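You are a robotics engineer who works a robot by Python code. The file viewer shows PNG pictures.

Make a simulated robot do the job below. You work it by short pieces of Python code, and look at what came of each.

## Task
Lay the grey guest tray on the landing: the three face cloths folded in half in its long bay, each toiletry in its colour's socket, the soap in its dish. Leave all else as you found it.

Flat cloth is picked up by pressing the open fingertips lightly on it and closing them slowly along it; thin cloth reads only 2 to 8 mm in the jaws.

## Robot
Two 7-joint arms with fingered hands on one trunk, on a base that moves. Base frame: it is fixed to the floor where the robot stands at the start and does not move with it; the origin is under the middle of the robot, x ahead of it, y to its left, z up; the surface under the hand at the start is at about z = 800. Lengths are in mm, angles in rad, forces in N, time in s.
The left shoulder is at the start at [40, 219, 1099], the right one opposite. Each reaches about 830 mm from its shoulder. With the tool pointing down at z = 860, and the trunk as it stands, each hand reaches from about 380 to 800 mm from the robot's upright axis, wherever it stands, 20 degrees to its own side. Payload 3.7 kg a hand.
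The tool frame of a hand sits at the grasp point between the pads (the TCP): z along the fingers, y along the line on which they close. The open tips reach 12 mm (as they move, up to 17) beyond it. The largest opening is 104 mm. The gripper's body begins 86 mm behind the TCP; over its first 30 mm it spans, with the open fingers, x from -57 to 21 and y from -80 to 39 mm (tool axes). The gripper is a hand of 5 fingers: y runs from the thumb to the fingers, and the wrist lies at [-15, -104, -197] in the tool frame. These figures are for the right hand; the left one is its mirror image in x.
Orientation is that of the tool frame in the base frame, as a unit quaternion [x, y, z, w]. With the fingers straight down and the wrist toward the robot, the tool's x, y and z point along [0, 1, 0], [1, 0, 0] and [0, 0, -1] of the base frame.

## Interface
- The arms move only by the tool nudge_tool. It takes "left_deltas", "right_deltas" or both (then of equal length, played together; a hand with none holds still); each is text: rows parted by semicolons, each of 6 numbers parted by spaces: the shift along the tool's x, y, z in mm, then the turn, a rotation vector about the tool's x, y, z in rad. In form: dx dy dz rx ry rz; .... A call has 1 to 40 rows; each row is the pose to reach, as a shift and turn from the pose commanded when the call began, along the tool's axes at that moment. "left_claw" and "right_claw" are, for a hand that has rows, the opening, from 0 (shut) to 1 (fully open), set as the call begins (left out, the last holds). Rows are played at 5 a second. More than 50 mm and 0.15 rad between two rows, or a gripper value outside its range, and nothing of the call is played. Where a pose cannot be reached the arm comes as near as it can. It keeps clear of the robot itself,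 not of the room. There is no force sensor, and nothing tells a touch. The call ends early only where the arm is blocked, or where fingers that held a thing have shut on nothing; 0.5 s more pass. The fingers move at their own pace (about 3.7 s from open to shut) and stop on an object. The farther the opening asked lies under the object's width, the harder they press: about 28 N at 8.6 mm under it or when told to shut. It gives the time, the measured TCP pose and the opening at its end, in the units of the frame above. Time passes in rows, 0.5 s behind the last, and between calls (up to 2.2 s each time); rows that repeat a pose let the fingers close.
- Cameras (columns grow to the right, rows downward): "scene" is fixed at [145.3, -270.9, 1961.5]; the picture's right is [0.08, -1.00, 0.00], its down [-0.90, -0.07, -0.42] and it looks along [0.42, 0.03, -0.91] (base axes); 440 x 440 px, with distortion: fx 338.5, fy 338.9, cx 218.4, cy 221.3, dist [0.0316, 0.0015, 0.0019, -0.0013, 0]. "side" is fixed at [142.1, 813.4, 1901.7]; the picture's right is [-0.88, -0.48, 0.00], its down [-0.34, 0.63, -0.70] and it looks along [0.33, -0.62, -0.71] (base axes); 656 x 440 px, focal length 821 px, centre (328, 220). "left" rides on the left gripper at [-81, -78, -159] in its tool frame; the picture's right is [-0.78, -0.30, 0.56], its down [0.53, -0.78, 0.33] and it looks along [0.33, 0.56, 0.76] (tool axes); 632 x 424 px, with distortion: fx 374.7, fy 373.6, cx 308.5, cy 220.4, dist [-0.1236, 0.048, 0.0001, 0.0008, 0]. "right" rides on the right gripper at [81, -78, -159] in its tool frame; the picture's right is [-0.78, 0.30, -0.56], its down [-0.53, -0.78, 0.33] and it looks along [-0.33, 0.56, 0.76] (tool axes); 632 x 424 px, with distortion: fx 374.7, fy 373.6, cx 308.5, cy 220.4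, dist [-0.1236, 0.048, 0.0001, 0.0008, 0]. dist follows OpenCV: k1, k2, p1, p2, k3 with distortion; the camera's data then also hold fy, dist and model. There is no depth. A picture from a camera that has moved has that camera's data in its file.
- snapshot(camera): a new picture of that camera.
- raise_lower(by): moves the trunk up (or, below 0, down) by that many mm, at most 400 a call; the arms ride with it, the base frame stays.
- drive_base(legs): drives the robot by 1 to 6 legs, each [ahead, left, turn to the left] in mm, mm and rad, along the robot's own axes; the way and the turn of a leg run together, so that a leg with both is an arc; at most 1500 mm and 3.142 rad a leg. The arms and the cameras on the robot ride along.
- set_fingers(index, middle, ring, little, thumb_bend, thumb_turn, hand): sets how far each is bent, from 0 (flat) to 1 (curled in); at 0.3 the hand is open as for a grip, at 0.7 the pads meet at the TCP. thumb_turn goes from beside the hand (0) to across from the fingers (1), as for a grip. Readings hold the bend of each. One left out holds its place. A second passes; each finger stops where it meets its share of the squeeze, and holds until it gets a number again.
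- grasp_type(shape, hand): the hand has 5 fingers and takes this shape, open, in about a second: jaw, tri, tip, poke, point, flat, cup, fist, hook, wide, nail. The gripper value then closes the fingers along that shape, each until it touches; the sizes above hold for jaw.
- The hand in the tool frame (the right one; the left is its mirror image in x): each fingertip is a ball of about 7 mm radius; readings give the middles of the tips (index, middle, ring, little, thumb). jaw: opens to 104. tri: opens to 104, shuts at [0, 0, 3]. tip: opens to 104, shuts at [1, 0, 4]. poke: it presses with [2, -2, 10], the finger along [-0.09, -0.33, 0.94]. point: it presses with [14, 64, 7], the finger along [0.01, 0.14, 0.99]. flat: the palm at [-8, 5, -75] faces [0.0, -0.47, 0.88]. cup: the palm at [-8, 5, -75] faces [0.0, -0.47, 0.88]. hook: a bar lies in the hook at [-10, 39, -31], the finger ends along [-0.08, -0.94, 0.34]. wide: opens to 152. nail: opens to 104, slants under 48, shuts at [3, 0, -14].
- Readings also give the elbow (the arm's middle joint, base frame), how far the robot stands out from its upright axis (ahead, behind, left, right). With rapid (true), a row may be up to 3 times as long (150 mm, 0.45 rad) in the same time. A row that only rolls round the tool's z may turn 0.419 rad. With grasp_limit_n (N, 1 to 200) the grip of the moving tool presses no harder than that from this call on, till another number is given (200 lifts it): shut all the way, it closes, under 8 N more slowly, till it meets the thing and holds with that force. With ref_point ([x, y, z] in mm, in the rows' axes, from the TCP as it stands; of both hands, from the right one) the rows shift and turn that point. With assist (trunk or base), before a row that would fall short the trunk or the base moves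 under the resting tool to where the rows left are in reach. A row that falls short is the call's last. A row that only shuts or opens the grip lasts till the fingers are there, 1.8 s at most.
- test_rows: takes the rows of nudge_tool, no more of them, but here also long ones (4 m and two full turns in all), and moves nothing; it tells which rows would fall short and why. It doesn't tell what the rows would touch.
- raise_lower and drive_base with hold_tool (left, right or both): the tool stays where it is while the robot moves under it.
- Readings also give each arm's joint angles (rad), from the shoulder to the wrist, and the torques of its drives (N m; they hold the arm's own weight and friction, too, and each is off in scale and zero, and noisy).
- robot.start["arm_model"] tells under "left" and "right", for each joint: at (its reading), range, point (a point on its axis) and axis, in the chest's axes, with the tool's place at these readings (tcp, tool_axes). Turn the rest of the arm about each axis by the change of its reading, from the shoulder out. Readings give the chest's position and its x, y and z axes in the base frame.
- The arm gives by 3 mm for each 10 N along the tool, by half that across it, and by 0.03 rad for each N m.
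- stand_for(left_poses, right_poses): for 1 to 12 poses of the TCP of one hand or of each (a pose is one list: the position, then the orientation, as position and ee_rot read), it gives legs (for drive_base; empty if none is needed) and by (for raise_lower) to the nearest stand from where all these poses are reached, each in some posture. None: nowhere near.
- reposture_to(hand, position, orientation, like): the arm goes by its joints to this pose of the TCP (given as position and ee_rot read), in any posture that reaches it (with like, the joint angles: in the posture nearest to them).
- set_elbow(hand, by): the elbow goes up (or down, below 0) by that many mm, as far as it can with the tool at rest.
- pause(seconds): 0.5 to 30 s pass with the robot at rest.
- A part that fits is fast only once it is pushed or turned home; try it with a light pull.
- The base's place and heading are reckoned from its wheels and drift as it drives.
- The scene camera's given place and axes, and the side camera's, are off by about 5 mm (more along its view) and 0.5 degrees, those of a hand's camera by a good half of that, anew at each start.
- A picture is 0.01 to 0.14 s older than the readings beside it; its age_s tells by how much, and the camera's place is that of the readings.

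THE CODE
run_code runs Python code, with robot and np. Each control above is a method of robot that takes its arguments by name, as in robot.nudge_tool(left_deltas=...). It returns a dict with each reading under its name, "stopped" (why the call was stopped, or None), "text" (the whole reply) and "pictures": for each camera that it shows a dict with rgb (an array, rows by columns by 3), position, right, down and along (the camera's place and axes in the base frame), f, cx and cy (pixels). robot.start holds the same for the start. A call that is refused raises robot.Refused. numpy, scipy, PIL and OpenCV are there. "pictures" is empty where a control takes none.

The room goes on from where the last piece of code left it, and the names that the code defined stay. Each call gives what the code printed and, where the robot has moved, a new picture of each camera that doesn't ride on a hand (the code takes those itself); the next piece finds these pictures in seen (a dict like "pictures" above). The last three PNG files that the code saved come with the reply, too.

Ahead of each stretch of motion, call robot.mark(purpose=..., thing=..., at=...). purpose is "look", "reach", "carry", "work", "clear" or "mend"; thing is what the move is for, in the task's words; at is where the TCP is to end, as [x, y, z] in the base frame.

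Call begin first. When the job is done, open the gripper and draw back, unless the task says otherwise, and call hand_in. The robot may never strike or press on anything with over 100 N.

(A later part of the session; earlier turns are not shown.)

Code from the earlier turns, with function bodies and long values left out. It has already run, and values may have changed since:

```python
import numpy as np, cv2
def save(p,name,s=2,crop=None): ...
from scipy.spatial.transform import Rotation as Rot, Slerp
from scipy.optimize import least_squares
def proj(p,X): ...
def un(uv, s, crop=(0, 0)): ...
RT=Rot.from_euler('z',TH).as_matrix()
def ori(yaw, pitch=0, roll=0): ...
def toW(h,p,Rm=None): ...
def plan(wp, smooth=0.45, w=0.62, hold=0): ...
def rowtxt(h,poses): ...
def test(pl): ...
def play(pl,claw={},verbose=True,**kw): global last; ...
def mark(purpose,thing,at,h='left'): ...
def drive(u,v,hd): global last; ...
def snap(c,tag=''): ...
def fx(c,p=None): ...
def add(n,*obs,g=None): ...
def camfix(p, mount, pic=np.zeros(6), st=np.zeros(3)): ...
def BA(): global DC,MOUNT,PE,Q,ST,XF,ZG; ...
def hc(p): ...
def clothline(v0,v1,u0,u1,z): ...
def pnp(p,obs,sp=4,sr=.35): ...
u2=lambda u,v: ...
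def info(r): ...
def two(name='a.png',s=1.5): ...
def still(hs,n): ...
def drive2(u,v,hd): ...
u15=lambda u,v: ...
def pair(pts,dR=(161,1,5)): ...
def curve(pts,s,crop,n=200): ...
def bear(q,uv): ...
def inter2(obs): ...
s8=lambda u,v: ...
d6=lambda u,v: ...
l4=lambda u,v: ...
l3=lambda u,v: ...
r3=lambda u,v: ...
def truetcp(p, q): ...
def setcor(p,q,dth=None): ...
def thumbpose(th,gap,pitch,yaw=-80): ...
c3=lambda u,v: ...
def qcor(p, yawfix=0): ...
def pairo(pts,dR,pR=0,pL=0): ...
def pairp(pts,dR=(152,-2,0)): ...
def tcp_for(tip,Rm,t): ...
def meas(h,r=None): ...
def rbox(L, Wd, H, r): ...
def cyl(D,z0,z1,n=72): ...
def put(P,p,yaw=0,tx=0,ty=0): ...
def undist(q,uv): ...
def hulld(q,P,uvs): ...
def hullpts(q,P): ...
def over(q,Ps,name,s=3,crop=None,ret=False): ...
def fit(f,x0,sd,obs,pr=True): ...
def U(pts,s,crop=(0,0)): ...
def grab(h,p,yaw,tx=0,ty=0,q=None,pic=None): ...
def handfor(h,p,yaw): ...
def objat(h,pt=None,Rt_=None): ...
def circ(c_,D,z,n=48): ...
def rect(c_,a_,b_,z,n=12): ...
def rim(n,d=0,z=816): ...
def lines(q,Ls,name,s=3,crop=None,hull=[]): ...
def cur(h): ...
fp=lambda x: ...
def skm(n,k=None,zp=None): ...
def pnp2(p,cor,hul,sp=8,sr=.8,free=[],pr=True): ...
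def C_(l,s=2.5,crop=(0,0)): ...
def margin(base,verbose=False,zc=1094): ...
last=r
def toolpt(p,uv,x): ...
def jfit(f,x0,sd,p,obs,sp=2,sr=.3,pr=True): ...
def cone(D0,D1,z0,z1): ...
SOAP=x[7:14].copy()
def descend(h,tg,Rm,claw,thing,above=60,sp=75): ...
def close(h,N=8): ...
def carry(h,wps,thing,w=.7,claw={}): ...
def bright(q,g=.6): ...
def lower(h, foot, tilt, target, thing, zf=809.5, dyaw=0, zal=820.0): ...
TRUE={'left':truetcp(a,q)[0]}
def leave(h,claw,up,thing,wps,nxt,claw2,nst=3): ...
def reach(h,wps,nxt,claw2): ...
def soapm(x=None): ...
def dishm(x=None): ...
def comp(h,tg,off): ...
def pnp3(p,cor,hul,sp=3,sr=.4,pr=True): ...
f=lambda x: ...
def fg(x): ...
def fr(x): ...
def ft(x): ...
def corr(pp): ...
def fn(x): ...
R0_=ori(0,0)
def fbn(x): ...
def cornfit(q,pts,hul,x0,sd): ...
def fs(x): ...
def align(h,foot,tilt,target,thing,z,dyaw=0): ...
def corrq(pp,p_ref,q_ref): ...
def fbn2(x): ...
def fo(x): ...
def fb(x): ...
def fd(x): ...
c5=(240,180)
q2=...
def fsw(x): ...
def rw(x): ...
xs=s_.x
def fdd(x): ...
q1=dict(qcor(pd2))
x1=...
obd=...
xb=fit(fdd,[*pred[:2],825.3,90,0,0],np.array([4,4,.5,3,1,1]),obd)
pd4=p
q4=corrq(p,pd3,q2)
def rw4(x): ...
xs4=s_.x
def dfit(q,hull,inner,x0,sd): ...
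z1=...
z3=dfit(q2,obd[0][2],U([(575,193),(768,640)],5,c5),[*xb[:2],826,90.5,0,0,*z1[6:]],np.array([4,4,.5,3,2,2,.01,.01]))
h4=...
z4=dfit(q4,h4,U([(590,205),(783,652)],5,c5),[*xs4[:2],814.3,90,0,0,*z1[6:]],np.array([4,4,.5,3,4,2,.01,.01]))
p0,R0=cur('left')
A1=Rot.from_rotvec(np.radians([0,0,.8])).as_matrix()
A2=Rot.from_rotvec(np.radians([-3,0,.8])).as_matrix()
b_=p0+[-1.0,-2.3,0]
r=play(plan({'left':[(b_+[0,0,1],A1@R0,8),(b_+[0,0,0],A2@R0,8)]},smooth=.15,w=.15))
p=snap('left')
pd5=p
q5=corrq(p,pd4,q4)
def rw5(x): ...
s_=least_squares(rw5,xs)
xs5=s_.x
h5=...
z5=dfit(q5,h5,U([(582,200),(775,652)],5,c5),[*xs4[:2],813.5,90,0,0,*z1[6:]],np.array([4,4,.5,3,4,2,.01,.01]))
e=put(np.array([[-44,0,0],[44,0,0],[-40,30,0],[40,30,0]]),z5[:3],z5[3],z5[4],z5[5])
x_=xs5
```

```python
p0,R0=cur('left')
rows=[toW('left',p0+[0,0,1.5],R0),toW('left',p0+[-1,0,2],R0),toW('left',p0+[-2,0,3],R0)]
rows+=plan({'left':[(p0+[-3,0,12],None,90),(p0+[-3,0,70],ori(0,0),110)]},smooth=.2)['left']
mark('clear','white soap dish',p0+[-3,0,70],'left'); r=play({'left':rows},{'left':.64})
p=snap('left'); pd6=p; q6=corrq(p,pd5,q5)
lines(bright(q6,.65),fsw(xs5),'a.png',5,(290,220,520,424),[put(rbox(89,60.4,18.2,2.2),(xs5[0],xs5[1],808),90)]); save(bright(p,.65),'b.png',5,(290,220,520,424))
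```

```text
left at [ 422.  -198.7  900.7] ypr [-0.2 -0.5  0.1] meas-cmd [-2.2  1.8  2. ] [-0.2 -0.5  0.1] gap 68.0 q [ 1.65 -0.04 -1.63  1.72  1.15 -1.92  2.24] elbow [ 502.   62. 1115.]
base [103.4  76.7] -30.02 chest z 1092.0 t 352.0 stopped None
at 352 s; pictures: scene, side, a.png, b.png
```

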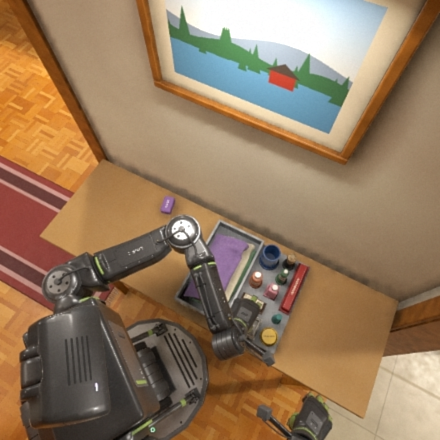

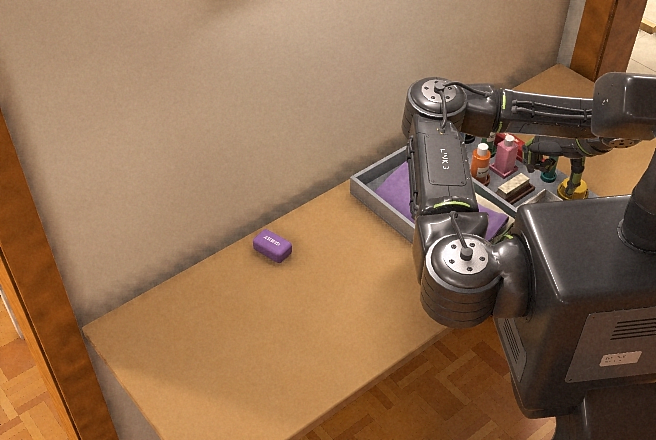

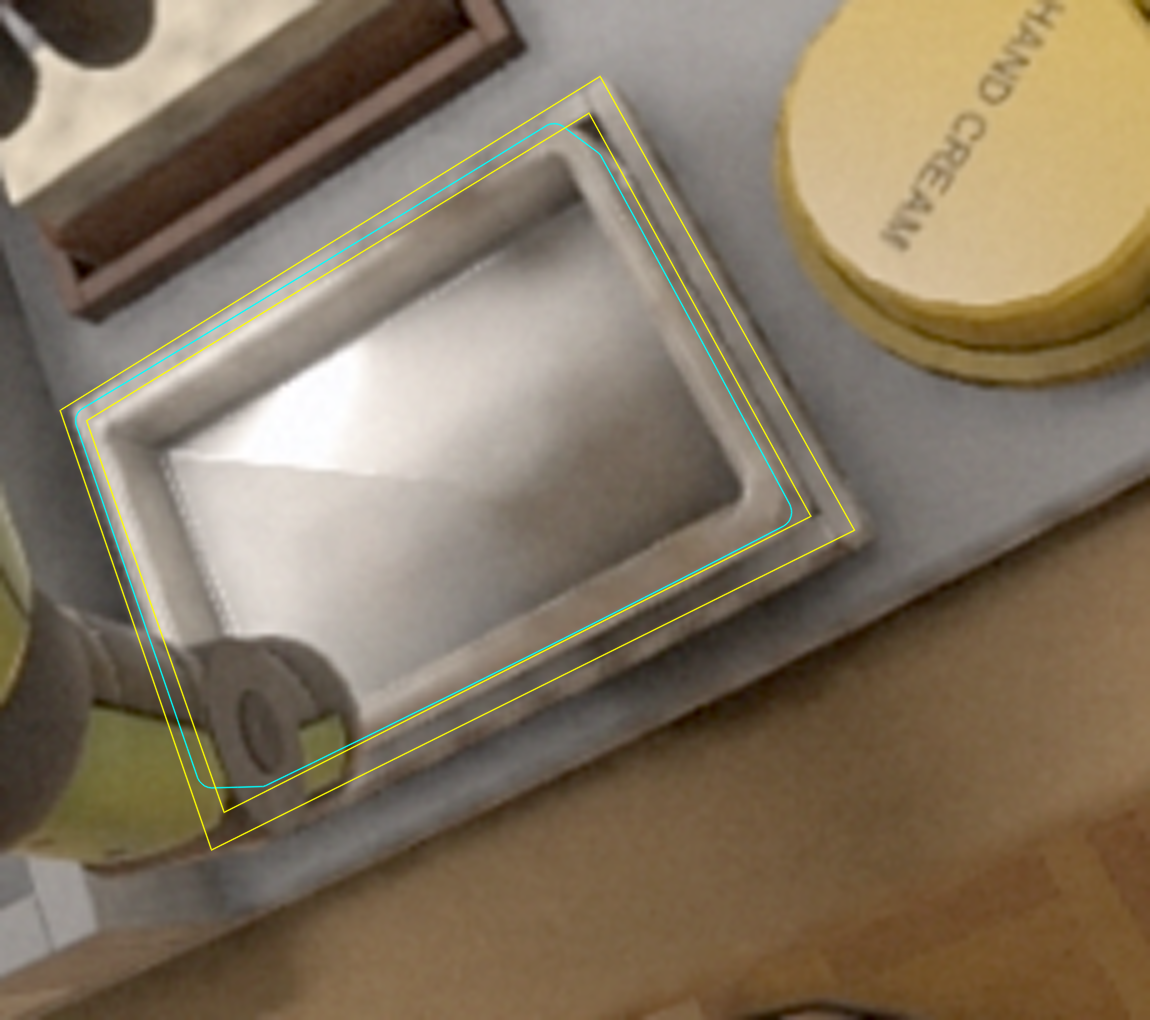

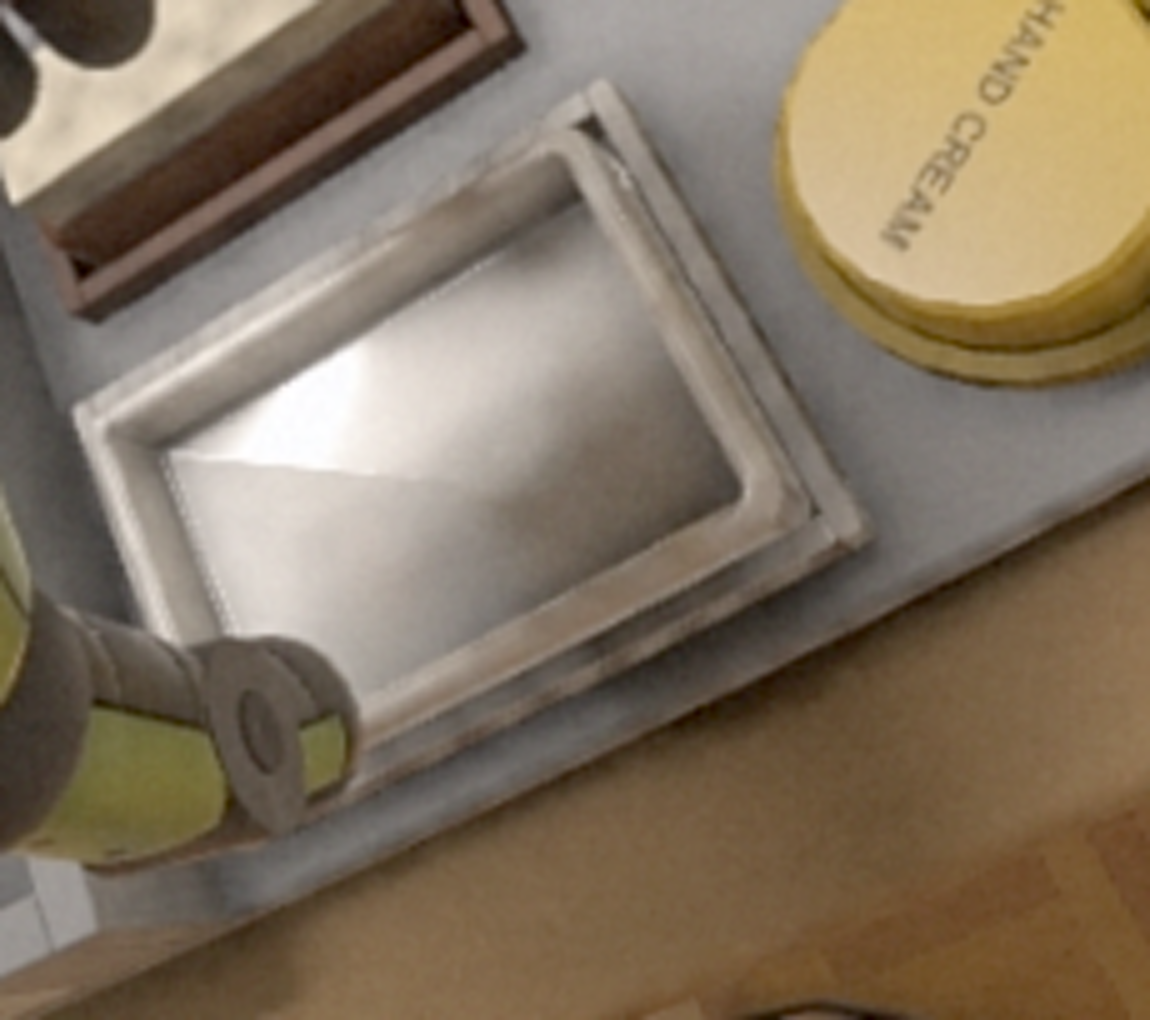

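```python
Rs=ori(15.2-90,0)
wps=[((450,-135,910),ori(-5,0),170),((590,55,910),ori(-42,0),220),((660,220,885),Rs,200),((670.5,248.5,862),Rs,120)]
r=reach('left',wps,'soap',.6)
p=snap('left'); ps=p; q=qcor(p); cr=(260,200,540,420)
over(bright(q,.8),[soapm()],'a.png',4,cr); save(bright(q,.8),'b.png',4,cr); save(bright(snap('side'),.6),'c.png',10,(470,150,580,230))
```

```text
left at [670.1 248.8 861.7] ypr [-74.9   0.2  -0.2] meas-cmd [-0.4  0.3 -0.3] [-0.1  0.2 -0.2] gap 63.4 q [ 1.68  1.64 -1.8   1.74  2.01 -0.98 -0.83] elbow [ 405.  524. 1088.]
base [103.4  76.7] -30.02 chest z 1092.3 t 356.3 stopped None
at 356 s; pictures: scene, side, a.png, b.png, c.png
```

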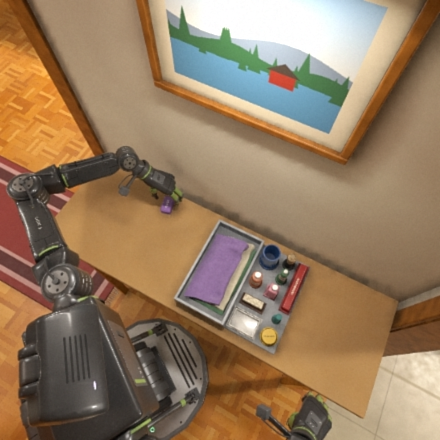

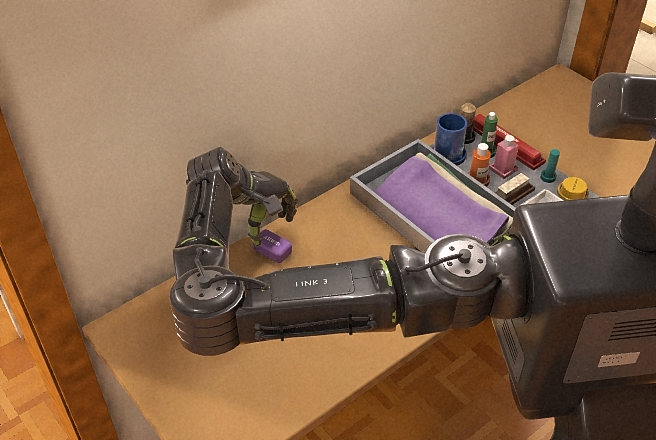

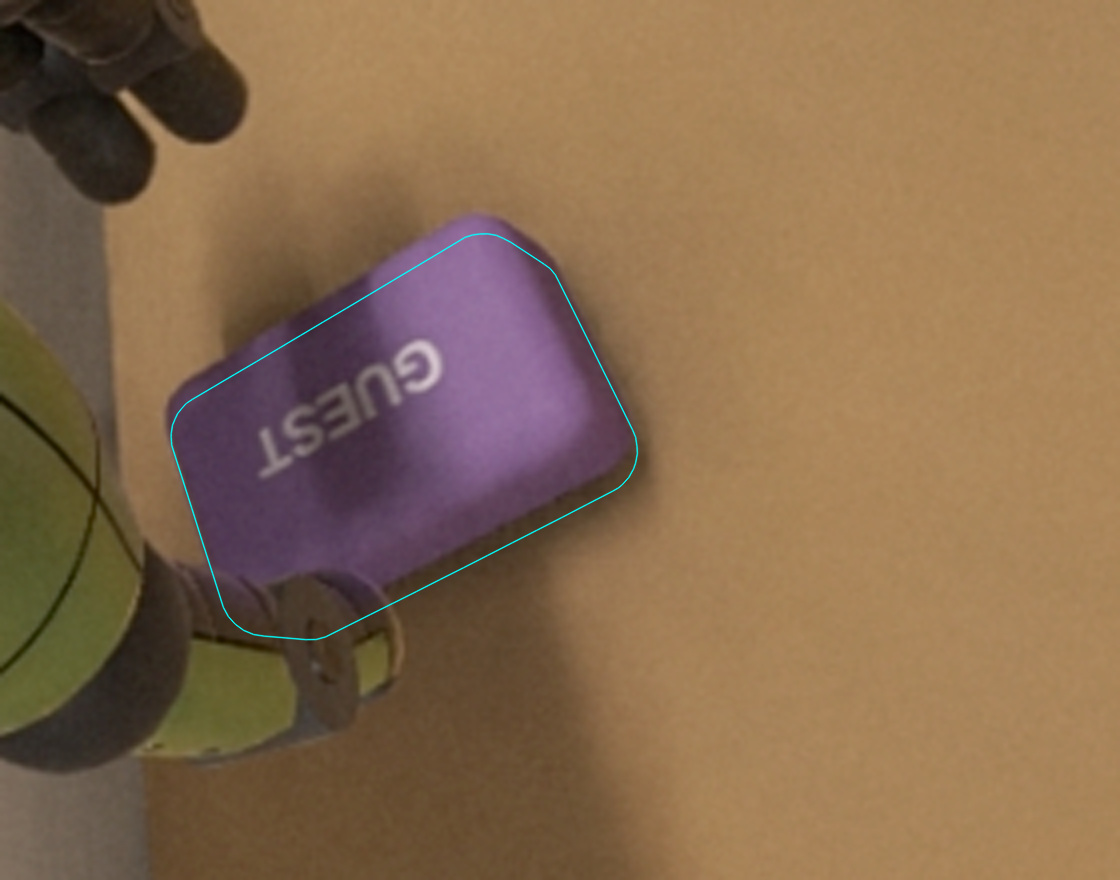

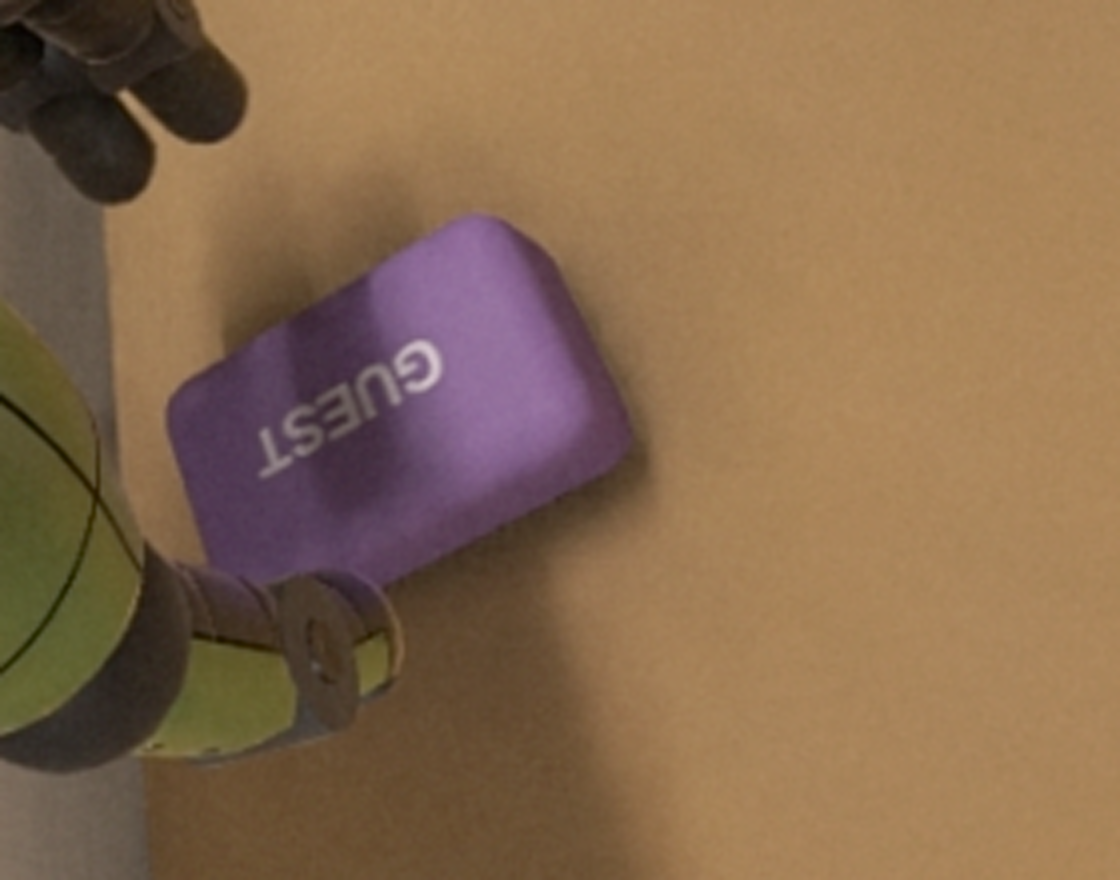

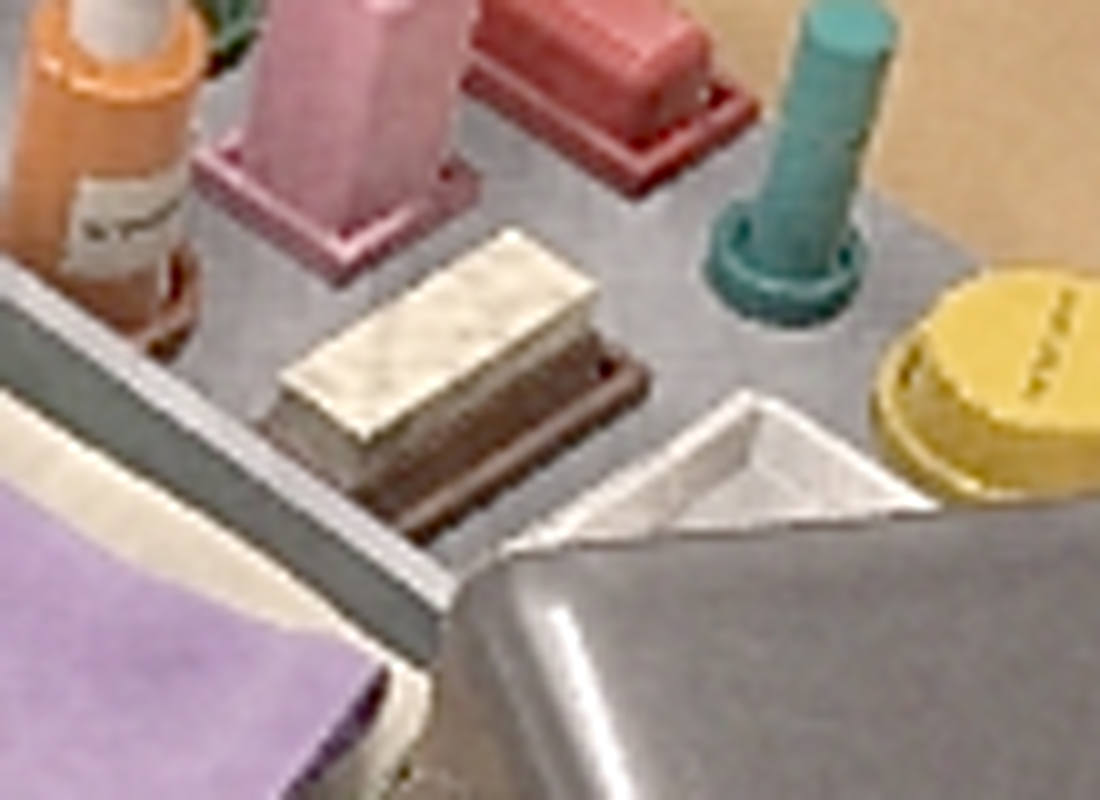

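```python
def fsp(x): return [put(rbox(x[3],x[4],x[5],7),(x[0],x[1],799),x[2])]
osp=U([(166,415),(180,386),(290,320),(400,250),(465,214),(500,218),(548,255),(595,345),(633,435),(620,465),(510,522),(400,580),(205,555),(185,485)],4,cr[:2])
xsj,qj,off=jfit(fsp,SOAP[:6],np.array([1,1,1,1,1,.7]),ps,[(None,0,osp)])
tg=comp('left',(xsj[0],xsj[1],825),off); print(tg)
assert np.linalg.norm(tg[:2]-cur('left')[0][:2])<4
Rs=ori(xsj[2]-90,0)
r=descend('left',tg,Rs,.6,'soap',above=22,sp=60)
r=close('left',8)
p=snap('left'); ps2=p; save(bright(p,.8),'b.png',4,(220,170,500,400))
```

```text
fit [670.5 251.1  15.5  66.3  40.7  27.6] 
true-meas [ 0.   2.2 -1. ] [ 0.  -0.1  0. ] res [-0.2 -0.1 -0.2  0.4  0.1  0.2 -0.3 -0.   0.   0.3 -0.2 -0.   0.4 -0.2]
[670.81 248.61 826.23]
left at [669.3 248.8 825.5] ypr [-74.9   0.1  -0.2] meas-cmd [-1.5  0.2 -0.7] [-0.4  0.1 -0.2] gap 63.4 q [ 1.62  1.62 -1.85  1.72  2.04 -0.87 -0.9 ] elbow [ 409.  521. 1088.]
base [103.4  76.7] -30.02 chest z 1092.3 t 357.8 stopped None
left at [669.7 249.2 825.3] ypr [-74.9   0.1  -0.2] meas-cmd [-1.1  0.6 -0.9] [-0.4  0.1 -0.2] gap 35.5 q [ 1.62  1.62 -1.85  1.71  2.04 -0.87 -0.9 ] elbow [ 409.  521. 1088.]
base [103.4  76.7] -30.02 chest z 1092.3 t 359.7 stopped None
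[[-9.9, 22.9, 5.0], [10.1, 23.6, 3.4], [24.9, -7.3, -60.4], [35.8, -6.5, -66.1], [0.1, -28.2, 3.4]]
at 360 s; pictures: scene, side, b.png
```

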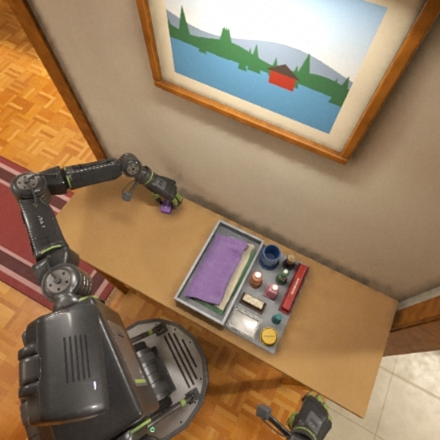

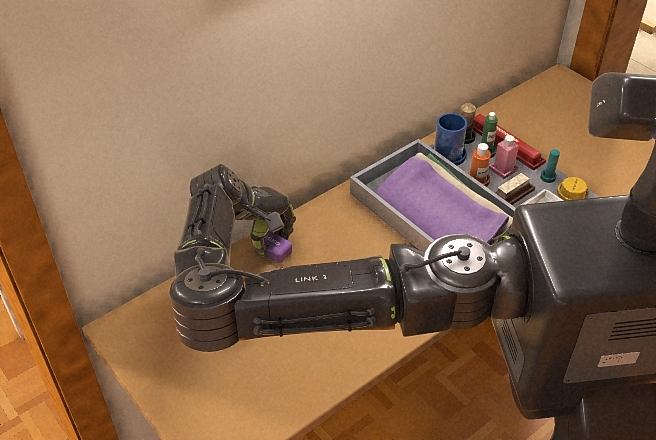

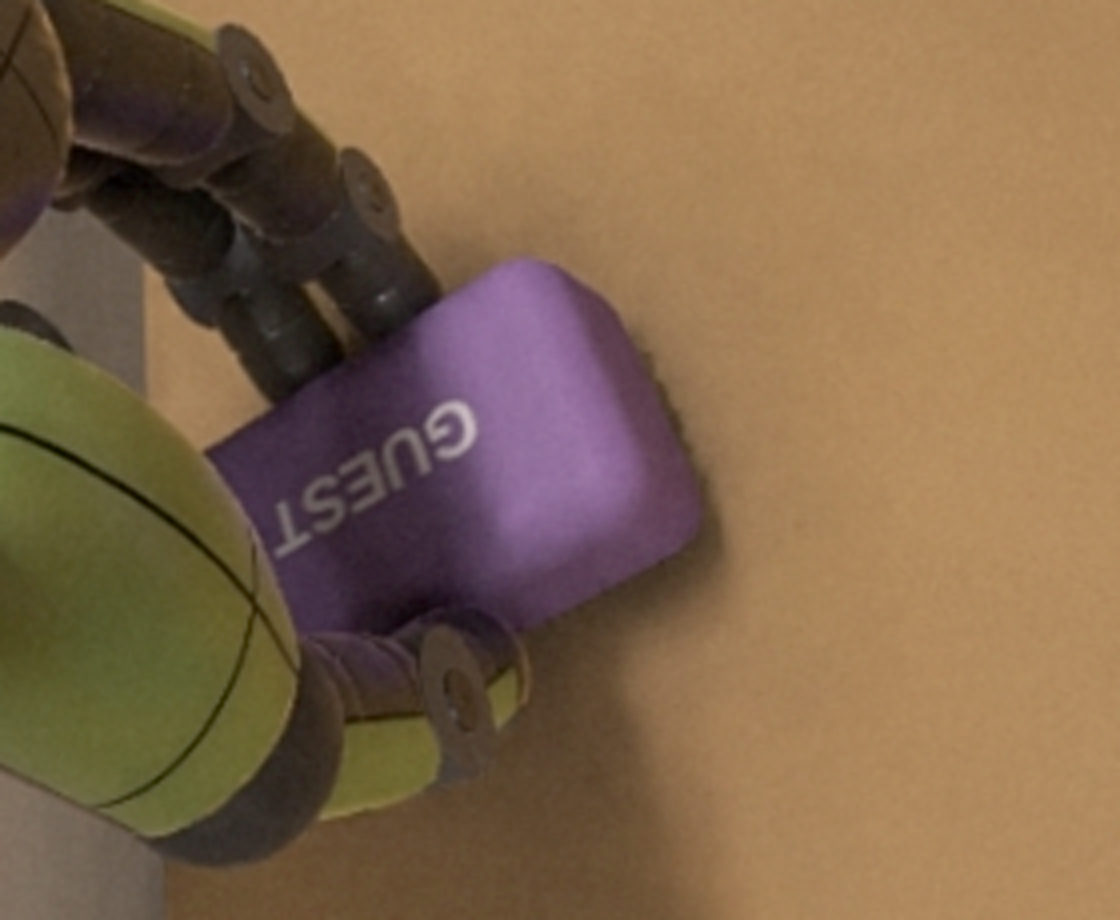

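```python
wps=[((669,246,868),Rs,100),((645,170,908),ori(-68,0),170),((578,45,912),ori(-42,0),200),((445,-140,912),ori(-4,0),200),((427,-195.5,897),R0_,130),((427,-196,857),R0_,70)]
r=carry('left',wps,'soap'); print(last['left_fingertips'])
p=snap('left'); ps3=p; save(bright(p,.65),'b.png',5,(240,190,470,400))
```

```text
left at [ 424.9 -196.8  858.2] ypr [-0.4 -0.3 -0.2] meas-cmd [-2.1 -0.8  1.2] [-0.4 -0.3 -0.2] gap 35.2 q [ 1.61 -0.04 -1.73  1.73  1.1  -1.83  2.29] elbow [ 503.   61. 1101.]
base [103.4  76.7] -30.02 chest z 1093.0 t 364.6 stopped None
[[-9.9, 22.9, 5.0], [7.7, 23.2, 3.8], [24.8, -4.4, -66.1], [36.9, -5.8, -70.0], [-0.3, -27.3, 2.8]]
at 365 s; pictures: scene, side, b.png
```

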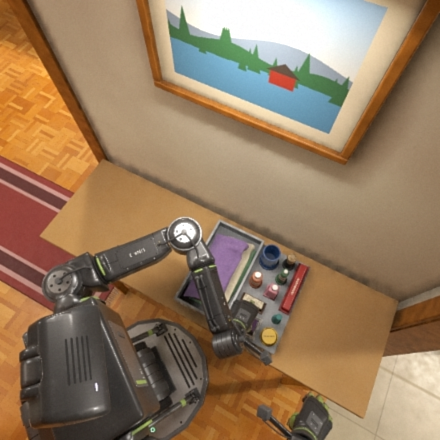

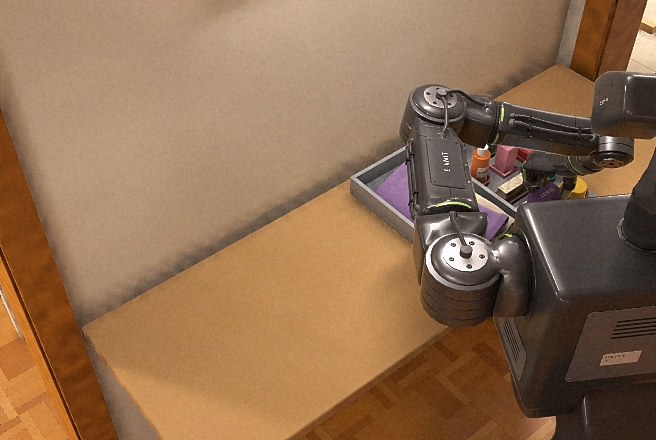

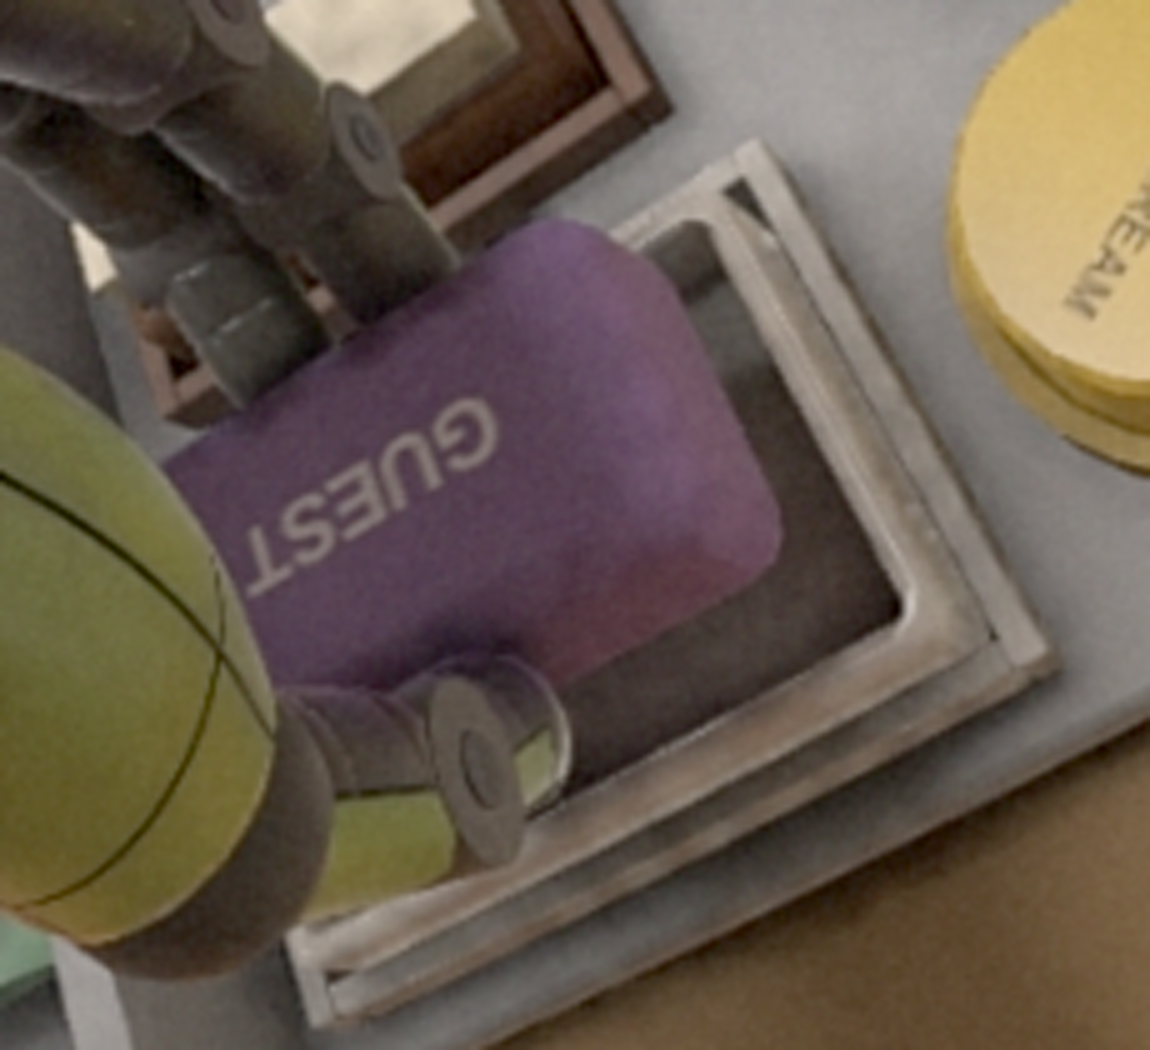

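```python
c5b=(240,190); q3=corrq(ps3,pd5,q5)
def rw6(x):
    def cr_(sx,sy,d=0): return put(np.array([[sx*(x[3]/2-d),sy*(x[4]/2-d),0]]),(x[0],x[1],816),x[2])[0]@RT.T
    return np.r_[(x-xs5)/np.array([3,3,1,.3,.3]),*[(proj(q3,cr_(*s_))-uv)/.7 for s_,uv in [((1,-1),un((757,138),5,c5b)),((-1,-1),un((1043,655),5,c5b)),((1,-1,4),un((745,178),5,c5b)),((-1,-1,4),un((996,637),5,c5b)),((-1,1),un((313,1025),5,c5b))]]]
s_=least_squares(rw6,xs5); xs6=s_.x; print('socket',xs6.round(1),(s_.fun[5:]*.7).round(1))
def din(x): return put(np.array([[-40.2,-26.4,17.5],[-40.2,26.4,17.5]]),(x[0],x[1],808),90)@RT.T
s_=least_squares(lambda x:(proj(q3,din(x))-np.array(U([(705,220),(900,618)],5,c5b))).ravel(),[421,-191.]); xdish=s_.x; print('dish',xdish.round(1),s_.fun.round(1))
def fso(x): return [put(rbox(66.3,40.7,27.6,7),x[:3],x[3],x[4],x[5])]
TRUE['left']=truetcp(ps3,q3)[0]
xb=fit(fso,[*TRUE['left'][:2],TRUE['left'][2]-25.3,90,0,0],np.array([4,4,.5,3,1,1]),[(q3,0,U([(165,462),(300,372),(460,265),(550,219),(600,228),(665,280),(725,390),(780,520),(768,565),(670,628),(570,680)],5,c5b))])
d=xdish-xb[:2]; print(d.round(1)); assert np.linalg.norm(d)<5
p0,R0=cur('left'); dz=842.3-meas('left')[0][2]; b_=p0+np.r_[d,0]
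mark('carry','soap',b_+[0,0,dz],'left')
r=play(plan({'left':[(b_+[0,0,-5],R0,30),(b_+[0,0,dz],R0,25)]},smooth=.2)); print(r['left_fingertips'])
p=snap('left'); ps4=p; save(bright(p,.65),'b.png',5,(240,190,470,400))
```

```text
socket [ 421.6 -191.1    0.3   72.   102.1] [ 0.1 -0.5  0.5 -0.2 -0.1 -0.1 -0.3  0.2 -0.6  0.4]
dish [ 420.5 -192.4] [-0.8  0.3  0.7 -0.3]
fit [ 420.8 -196.7  835.    90.2    0.1   -0. ] sd [0.4 0.3 0.5 0.7 0.9 1. ] res [-0.2 -0.   0.2 -0.7  0.3 -0.3  0.6 -0.2 -0.1  0.2 -0.4]
[-0.4  4.3]
left at [ 425.3 -190.3  842.2] ypr [-0.4 -0.3 -0.2] meas-cmd [-1.3  1.5  1.2] [-0.4 -0.3 -0.2] gap 34.6 q [ 1.54 -0.02 -1.72  1.75  1.03 -1.87  2.28] elbow [ 506.   67. 1078.]
base [103.4  76.7] -30.02 chest z 1090.9 t 366.8 stopped None
[[-9.9, 22.9, 5.0], [7.7, 23.2, 3.8], [24.8, -4.4, -66.1], [36.9, -5.8, -70.0], [0.1, -27.4, 3.6]]
at 367 s; pictures: scene, side, b.png
```

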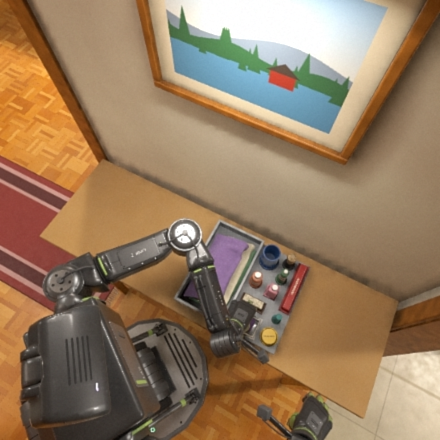

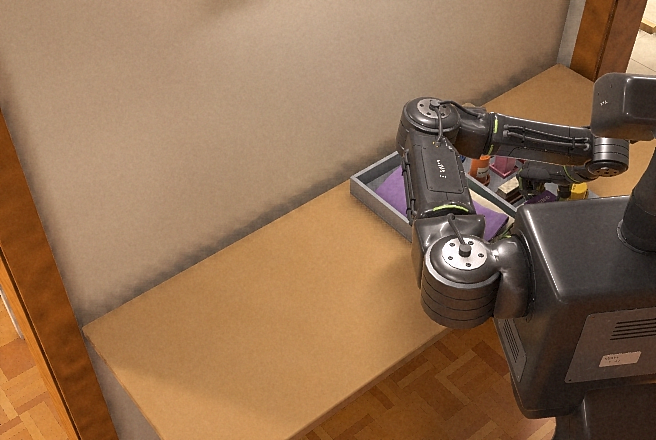

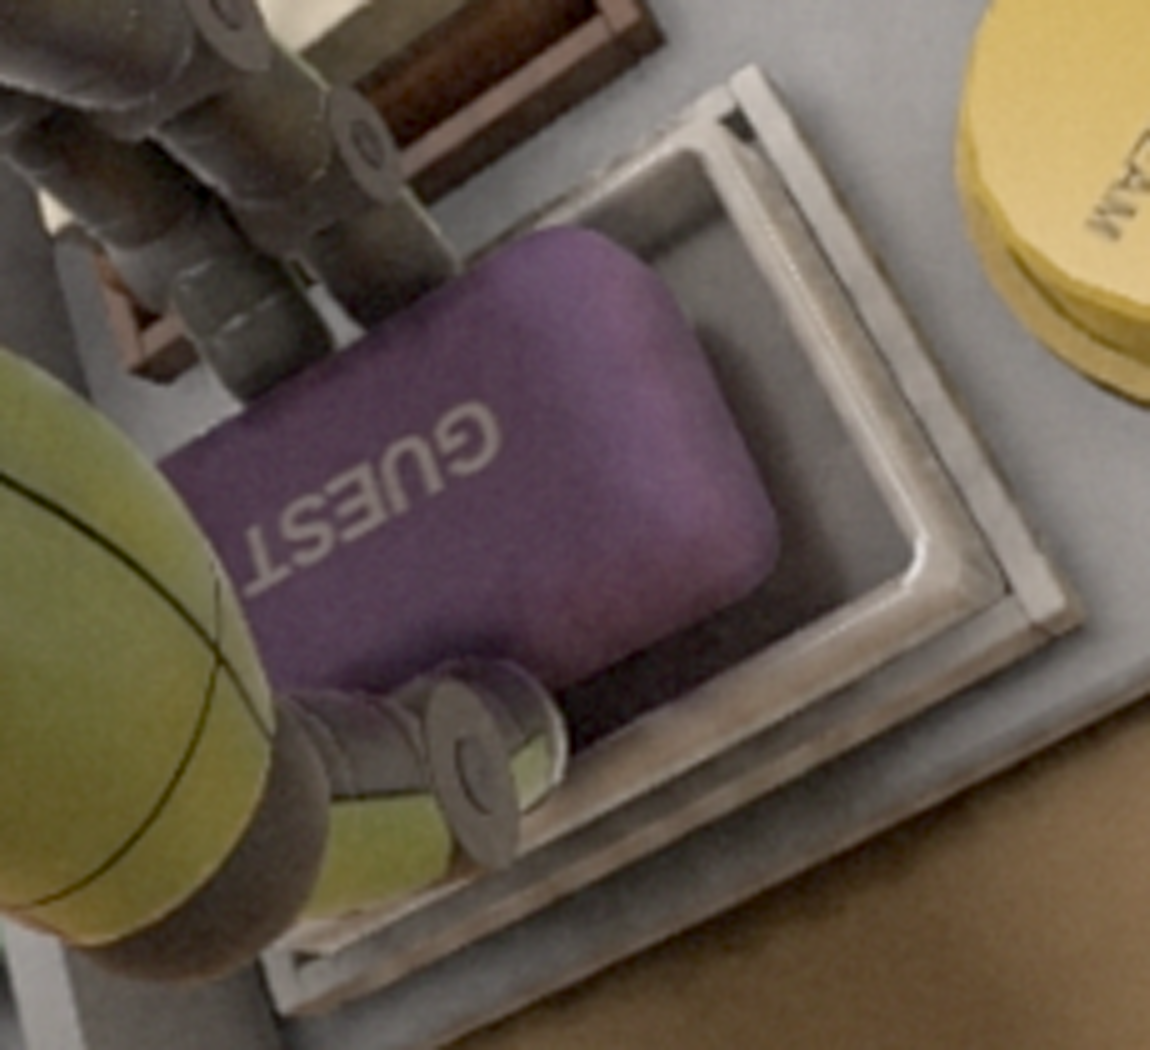

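```python
p0,R0=cur('left')
rows=[toW('left',p0+[0,-1,-1],R0),toW('left',p0+[0,-1,-1],R0),toW('left',p0+[-.5,-1,0],R0)]
rows+=plan({'left':[(p0+[-1,-1,12],None,90),(p0+[-1,0,75],None,110)]},smooth=.2)['left']
mark('clear','soap',p0+[-1,0,75],'left'); r=play({'left':rows},{'left':.54})
p=snap('left'); ps5=p; save(bright(p,.65),'b.png',5,(290,220,520,424)); save(bright(p,.65),'l.png',2)
```

```text
left at [ 423.4 -190.4  917.4] ypr [-0.4 -0.3 -0.2] meas-cmd [-2.2  1.4  1.4] [-0.4 -0.3 -0.2] gap 56.9 q [ 1.78 -0.02 -1.7   1.77  1.27 -1.83  2.28] elbow [ 501.   69. 1156.]
base [103.4  76.7] -30.02 chest z 1093.1 t 368.8 stopped None
at 369 s; pictures: scene, side, b.png, l.png
```

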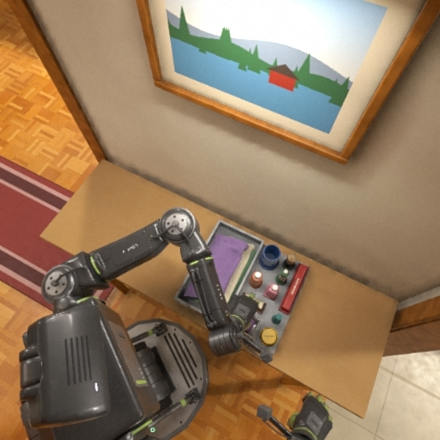

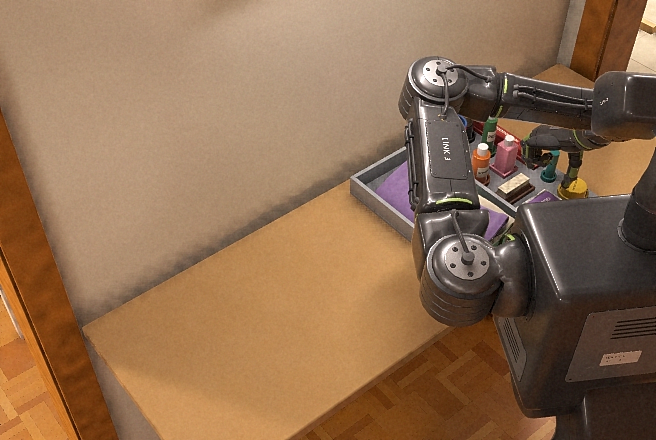

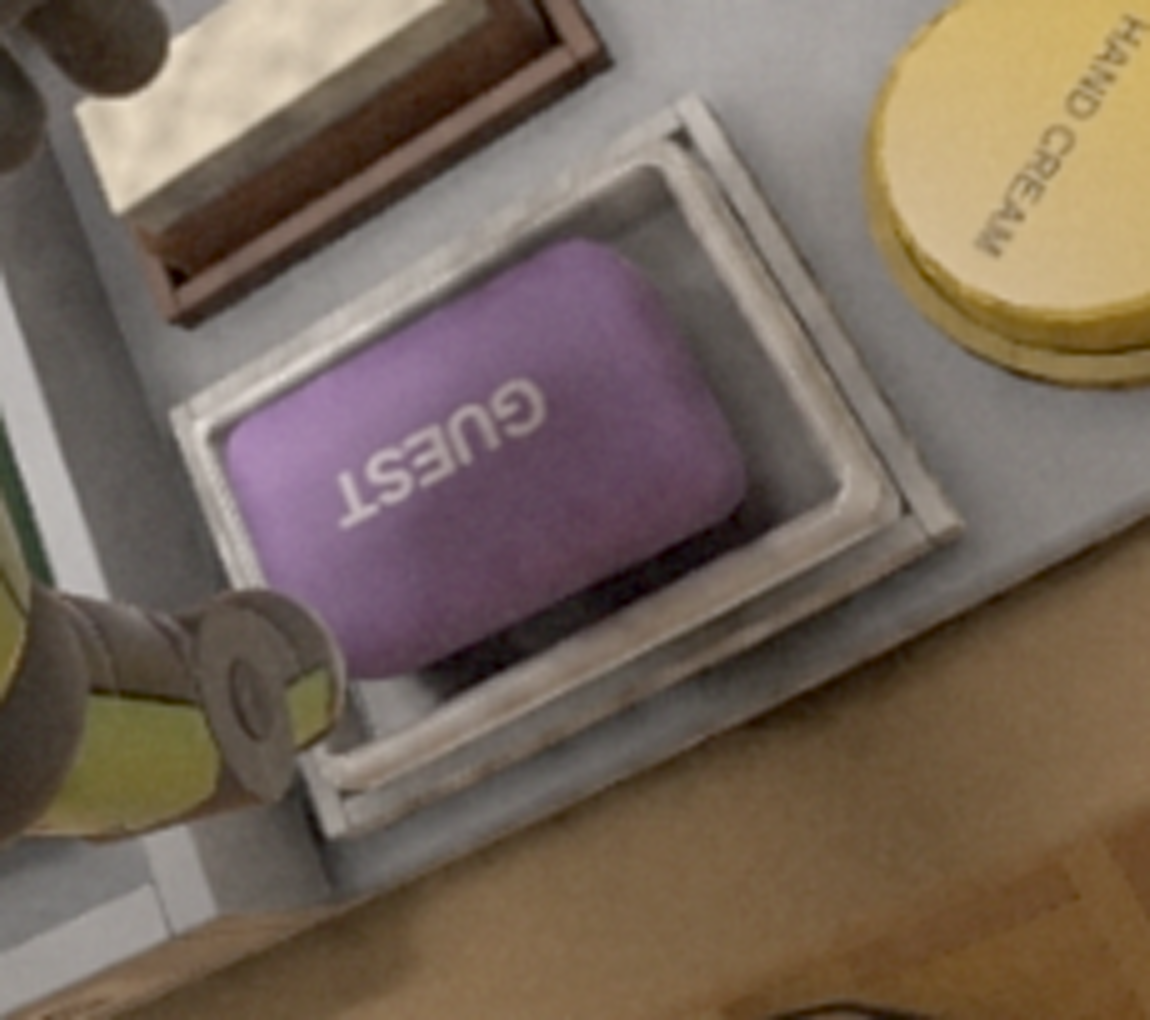

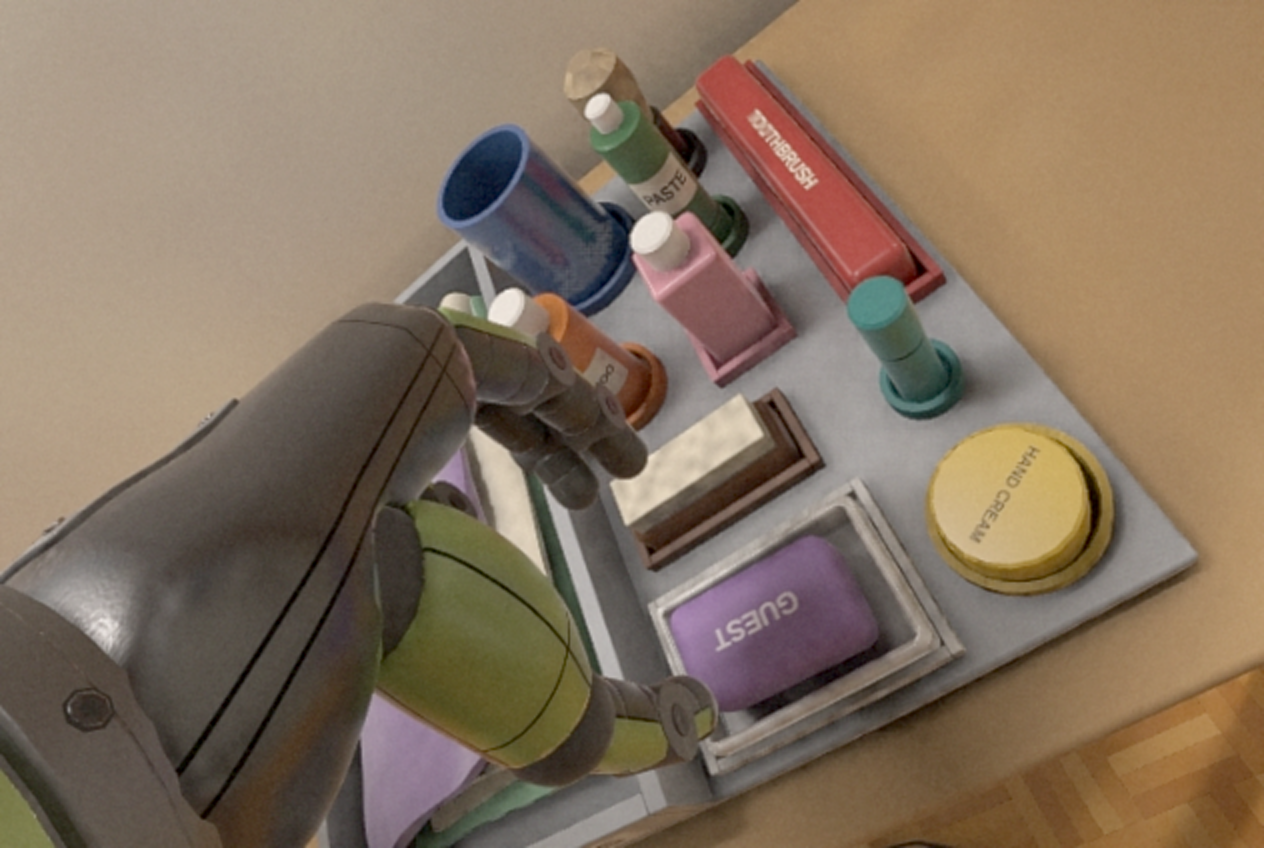

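```python
wps=[((460,-115,950),ori(-8,0),170),((585,60,975),ori(-45,0),220),((612,190,980),ori(-65,0),200)]
pl=plan({'left':wps},w=.7); r=robot.test_rows(left_deltas=rowtxt('left',pl['left'])); print(r['text'][:120])
assert 'every row is in reach' in r['text']
mark('clear','grey guest tray',wps[-1][0],'left'); r=play(pl,{'left':1.0})
save(bright(snap('left'),.75),'l.png',2)
save(bright(snap('scene'),.8),'a.png',7,(165,210,320,365)); save(bright(snap('side'),.8),'c.png',4.5,(340,85,600,265))
```

```text
every row is in reach
left fingertips at the last pose, as now bent (base frame): [[635.0, -79.0, 971.0], [653.0, -79.0,
left at [612.3 192.  979.2] ypr [-65.1  -0.1  -0.5] meas-cmd [ 0.3  2.  -0.8] [-0.1 -0.1 -0.5] gap 100.9 q [ 1.88  1.65 -1.59  2.07  1.8  -1.21 -0.16] elbow [ 401.  526. 1091.]
base [103.4  76.7] -30.02 chest z 1092.8 t 372.7 stopped None
at 373 s; pictures: scene, side, l.png, a.png, c.png
```

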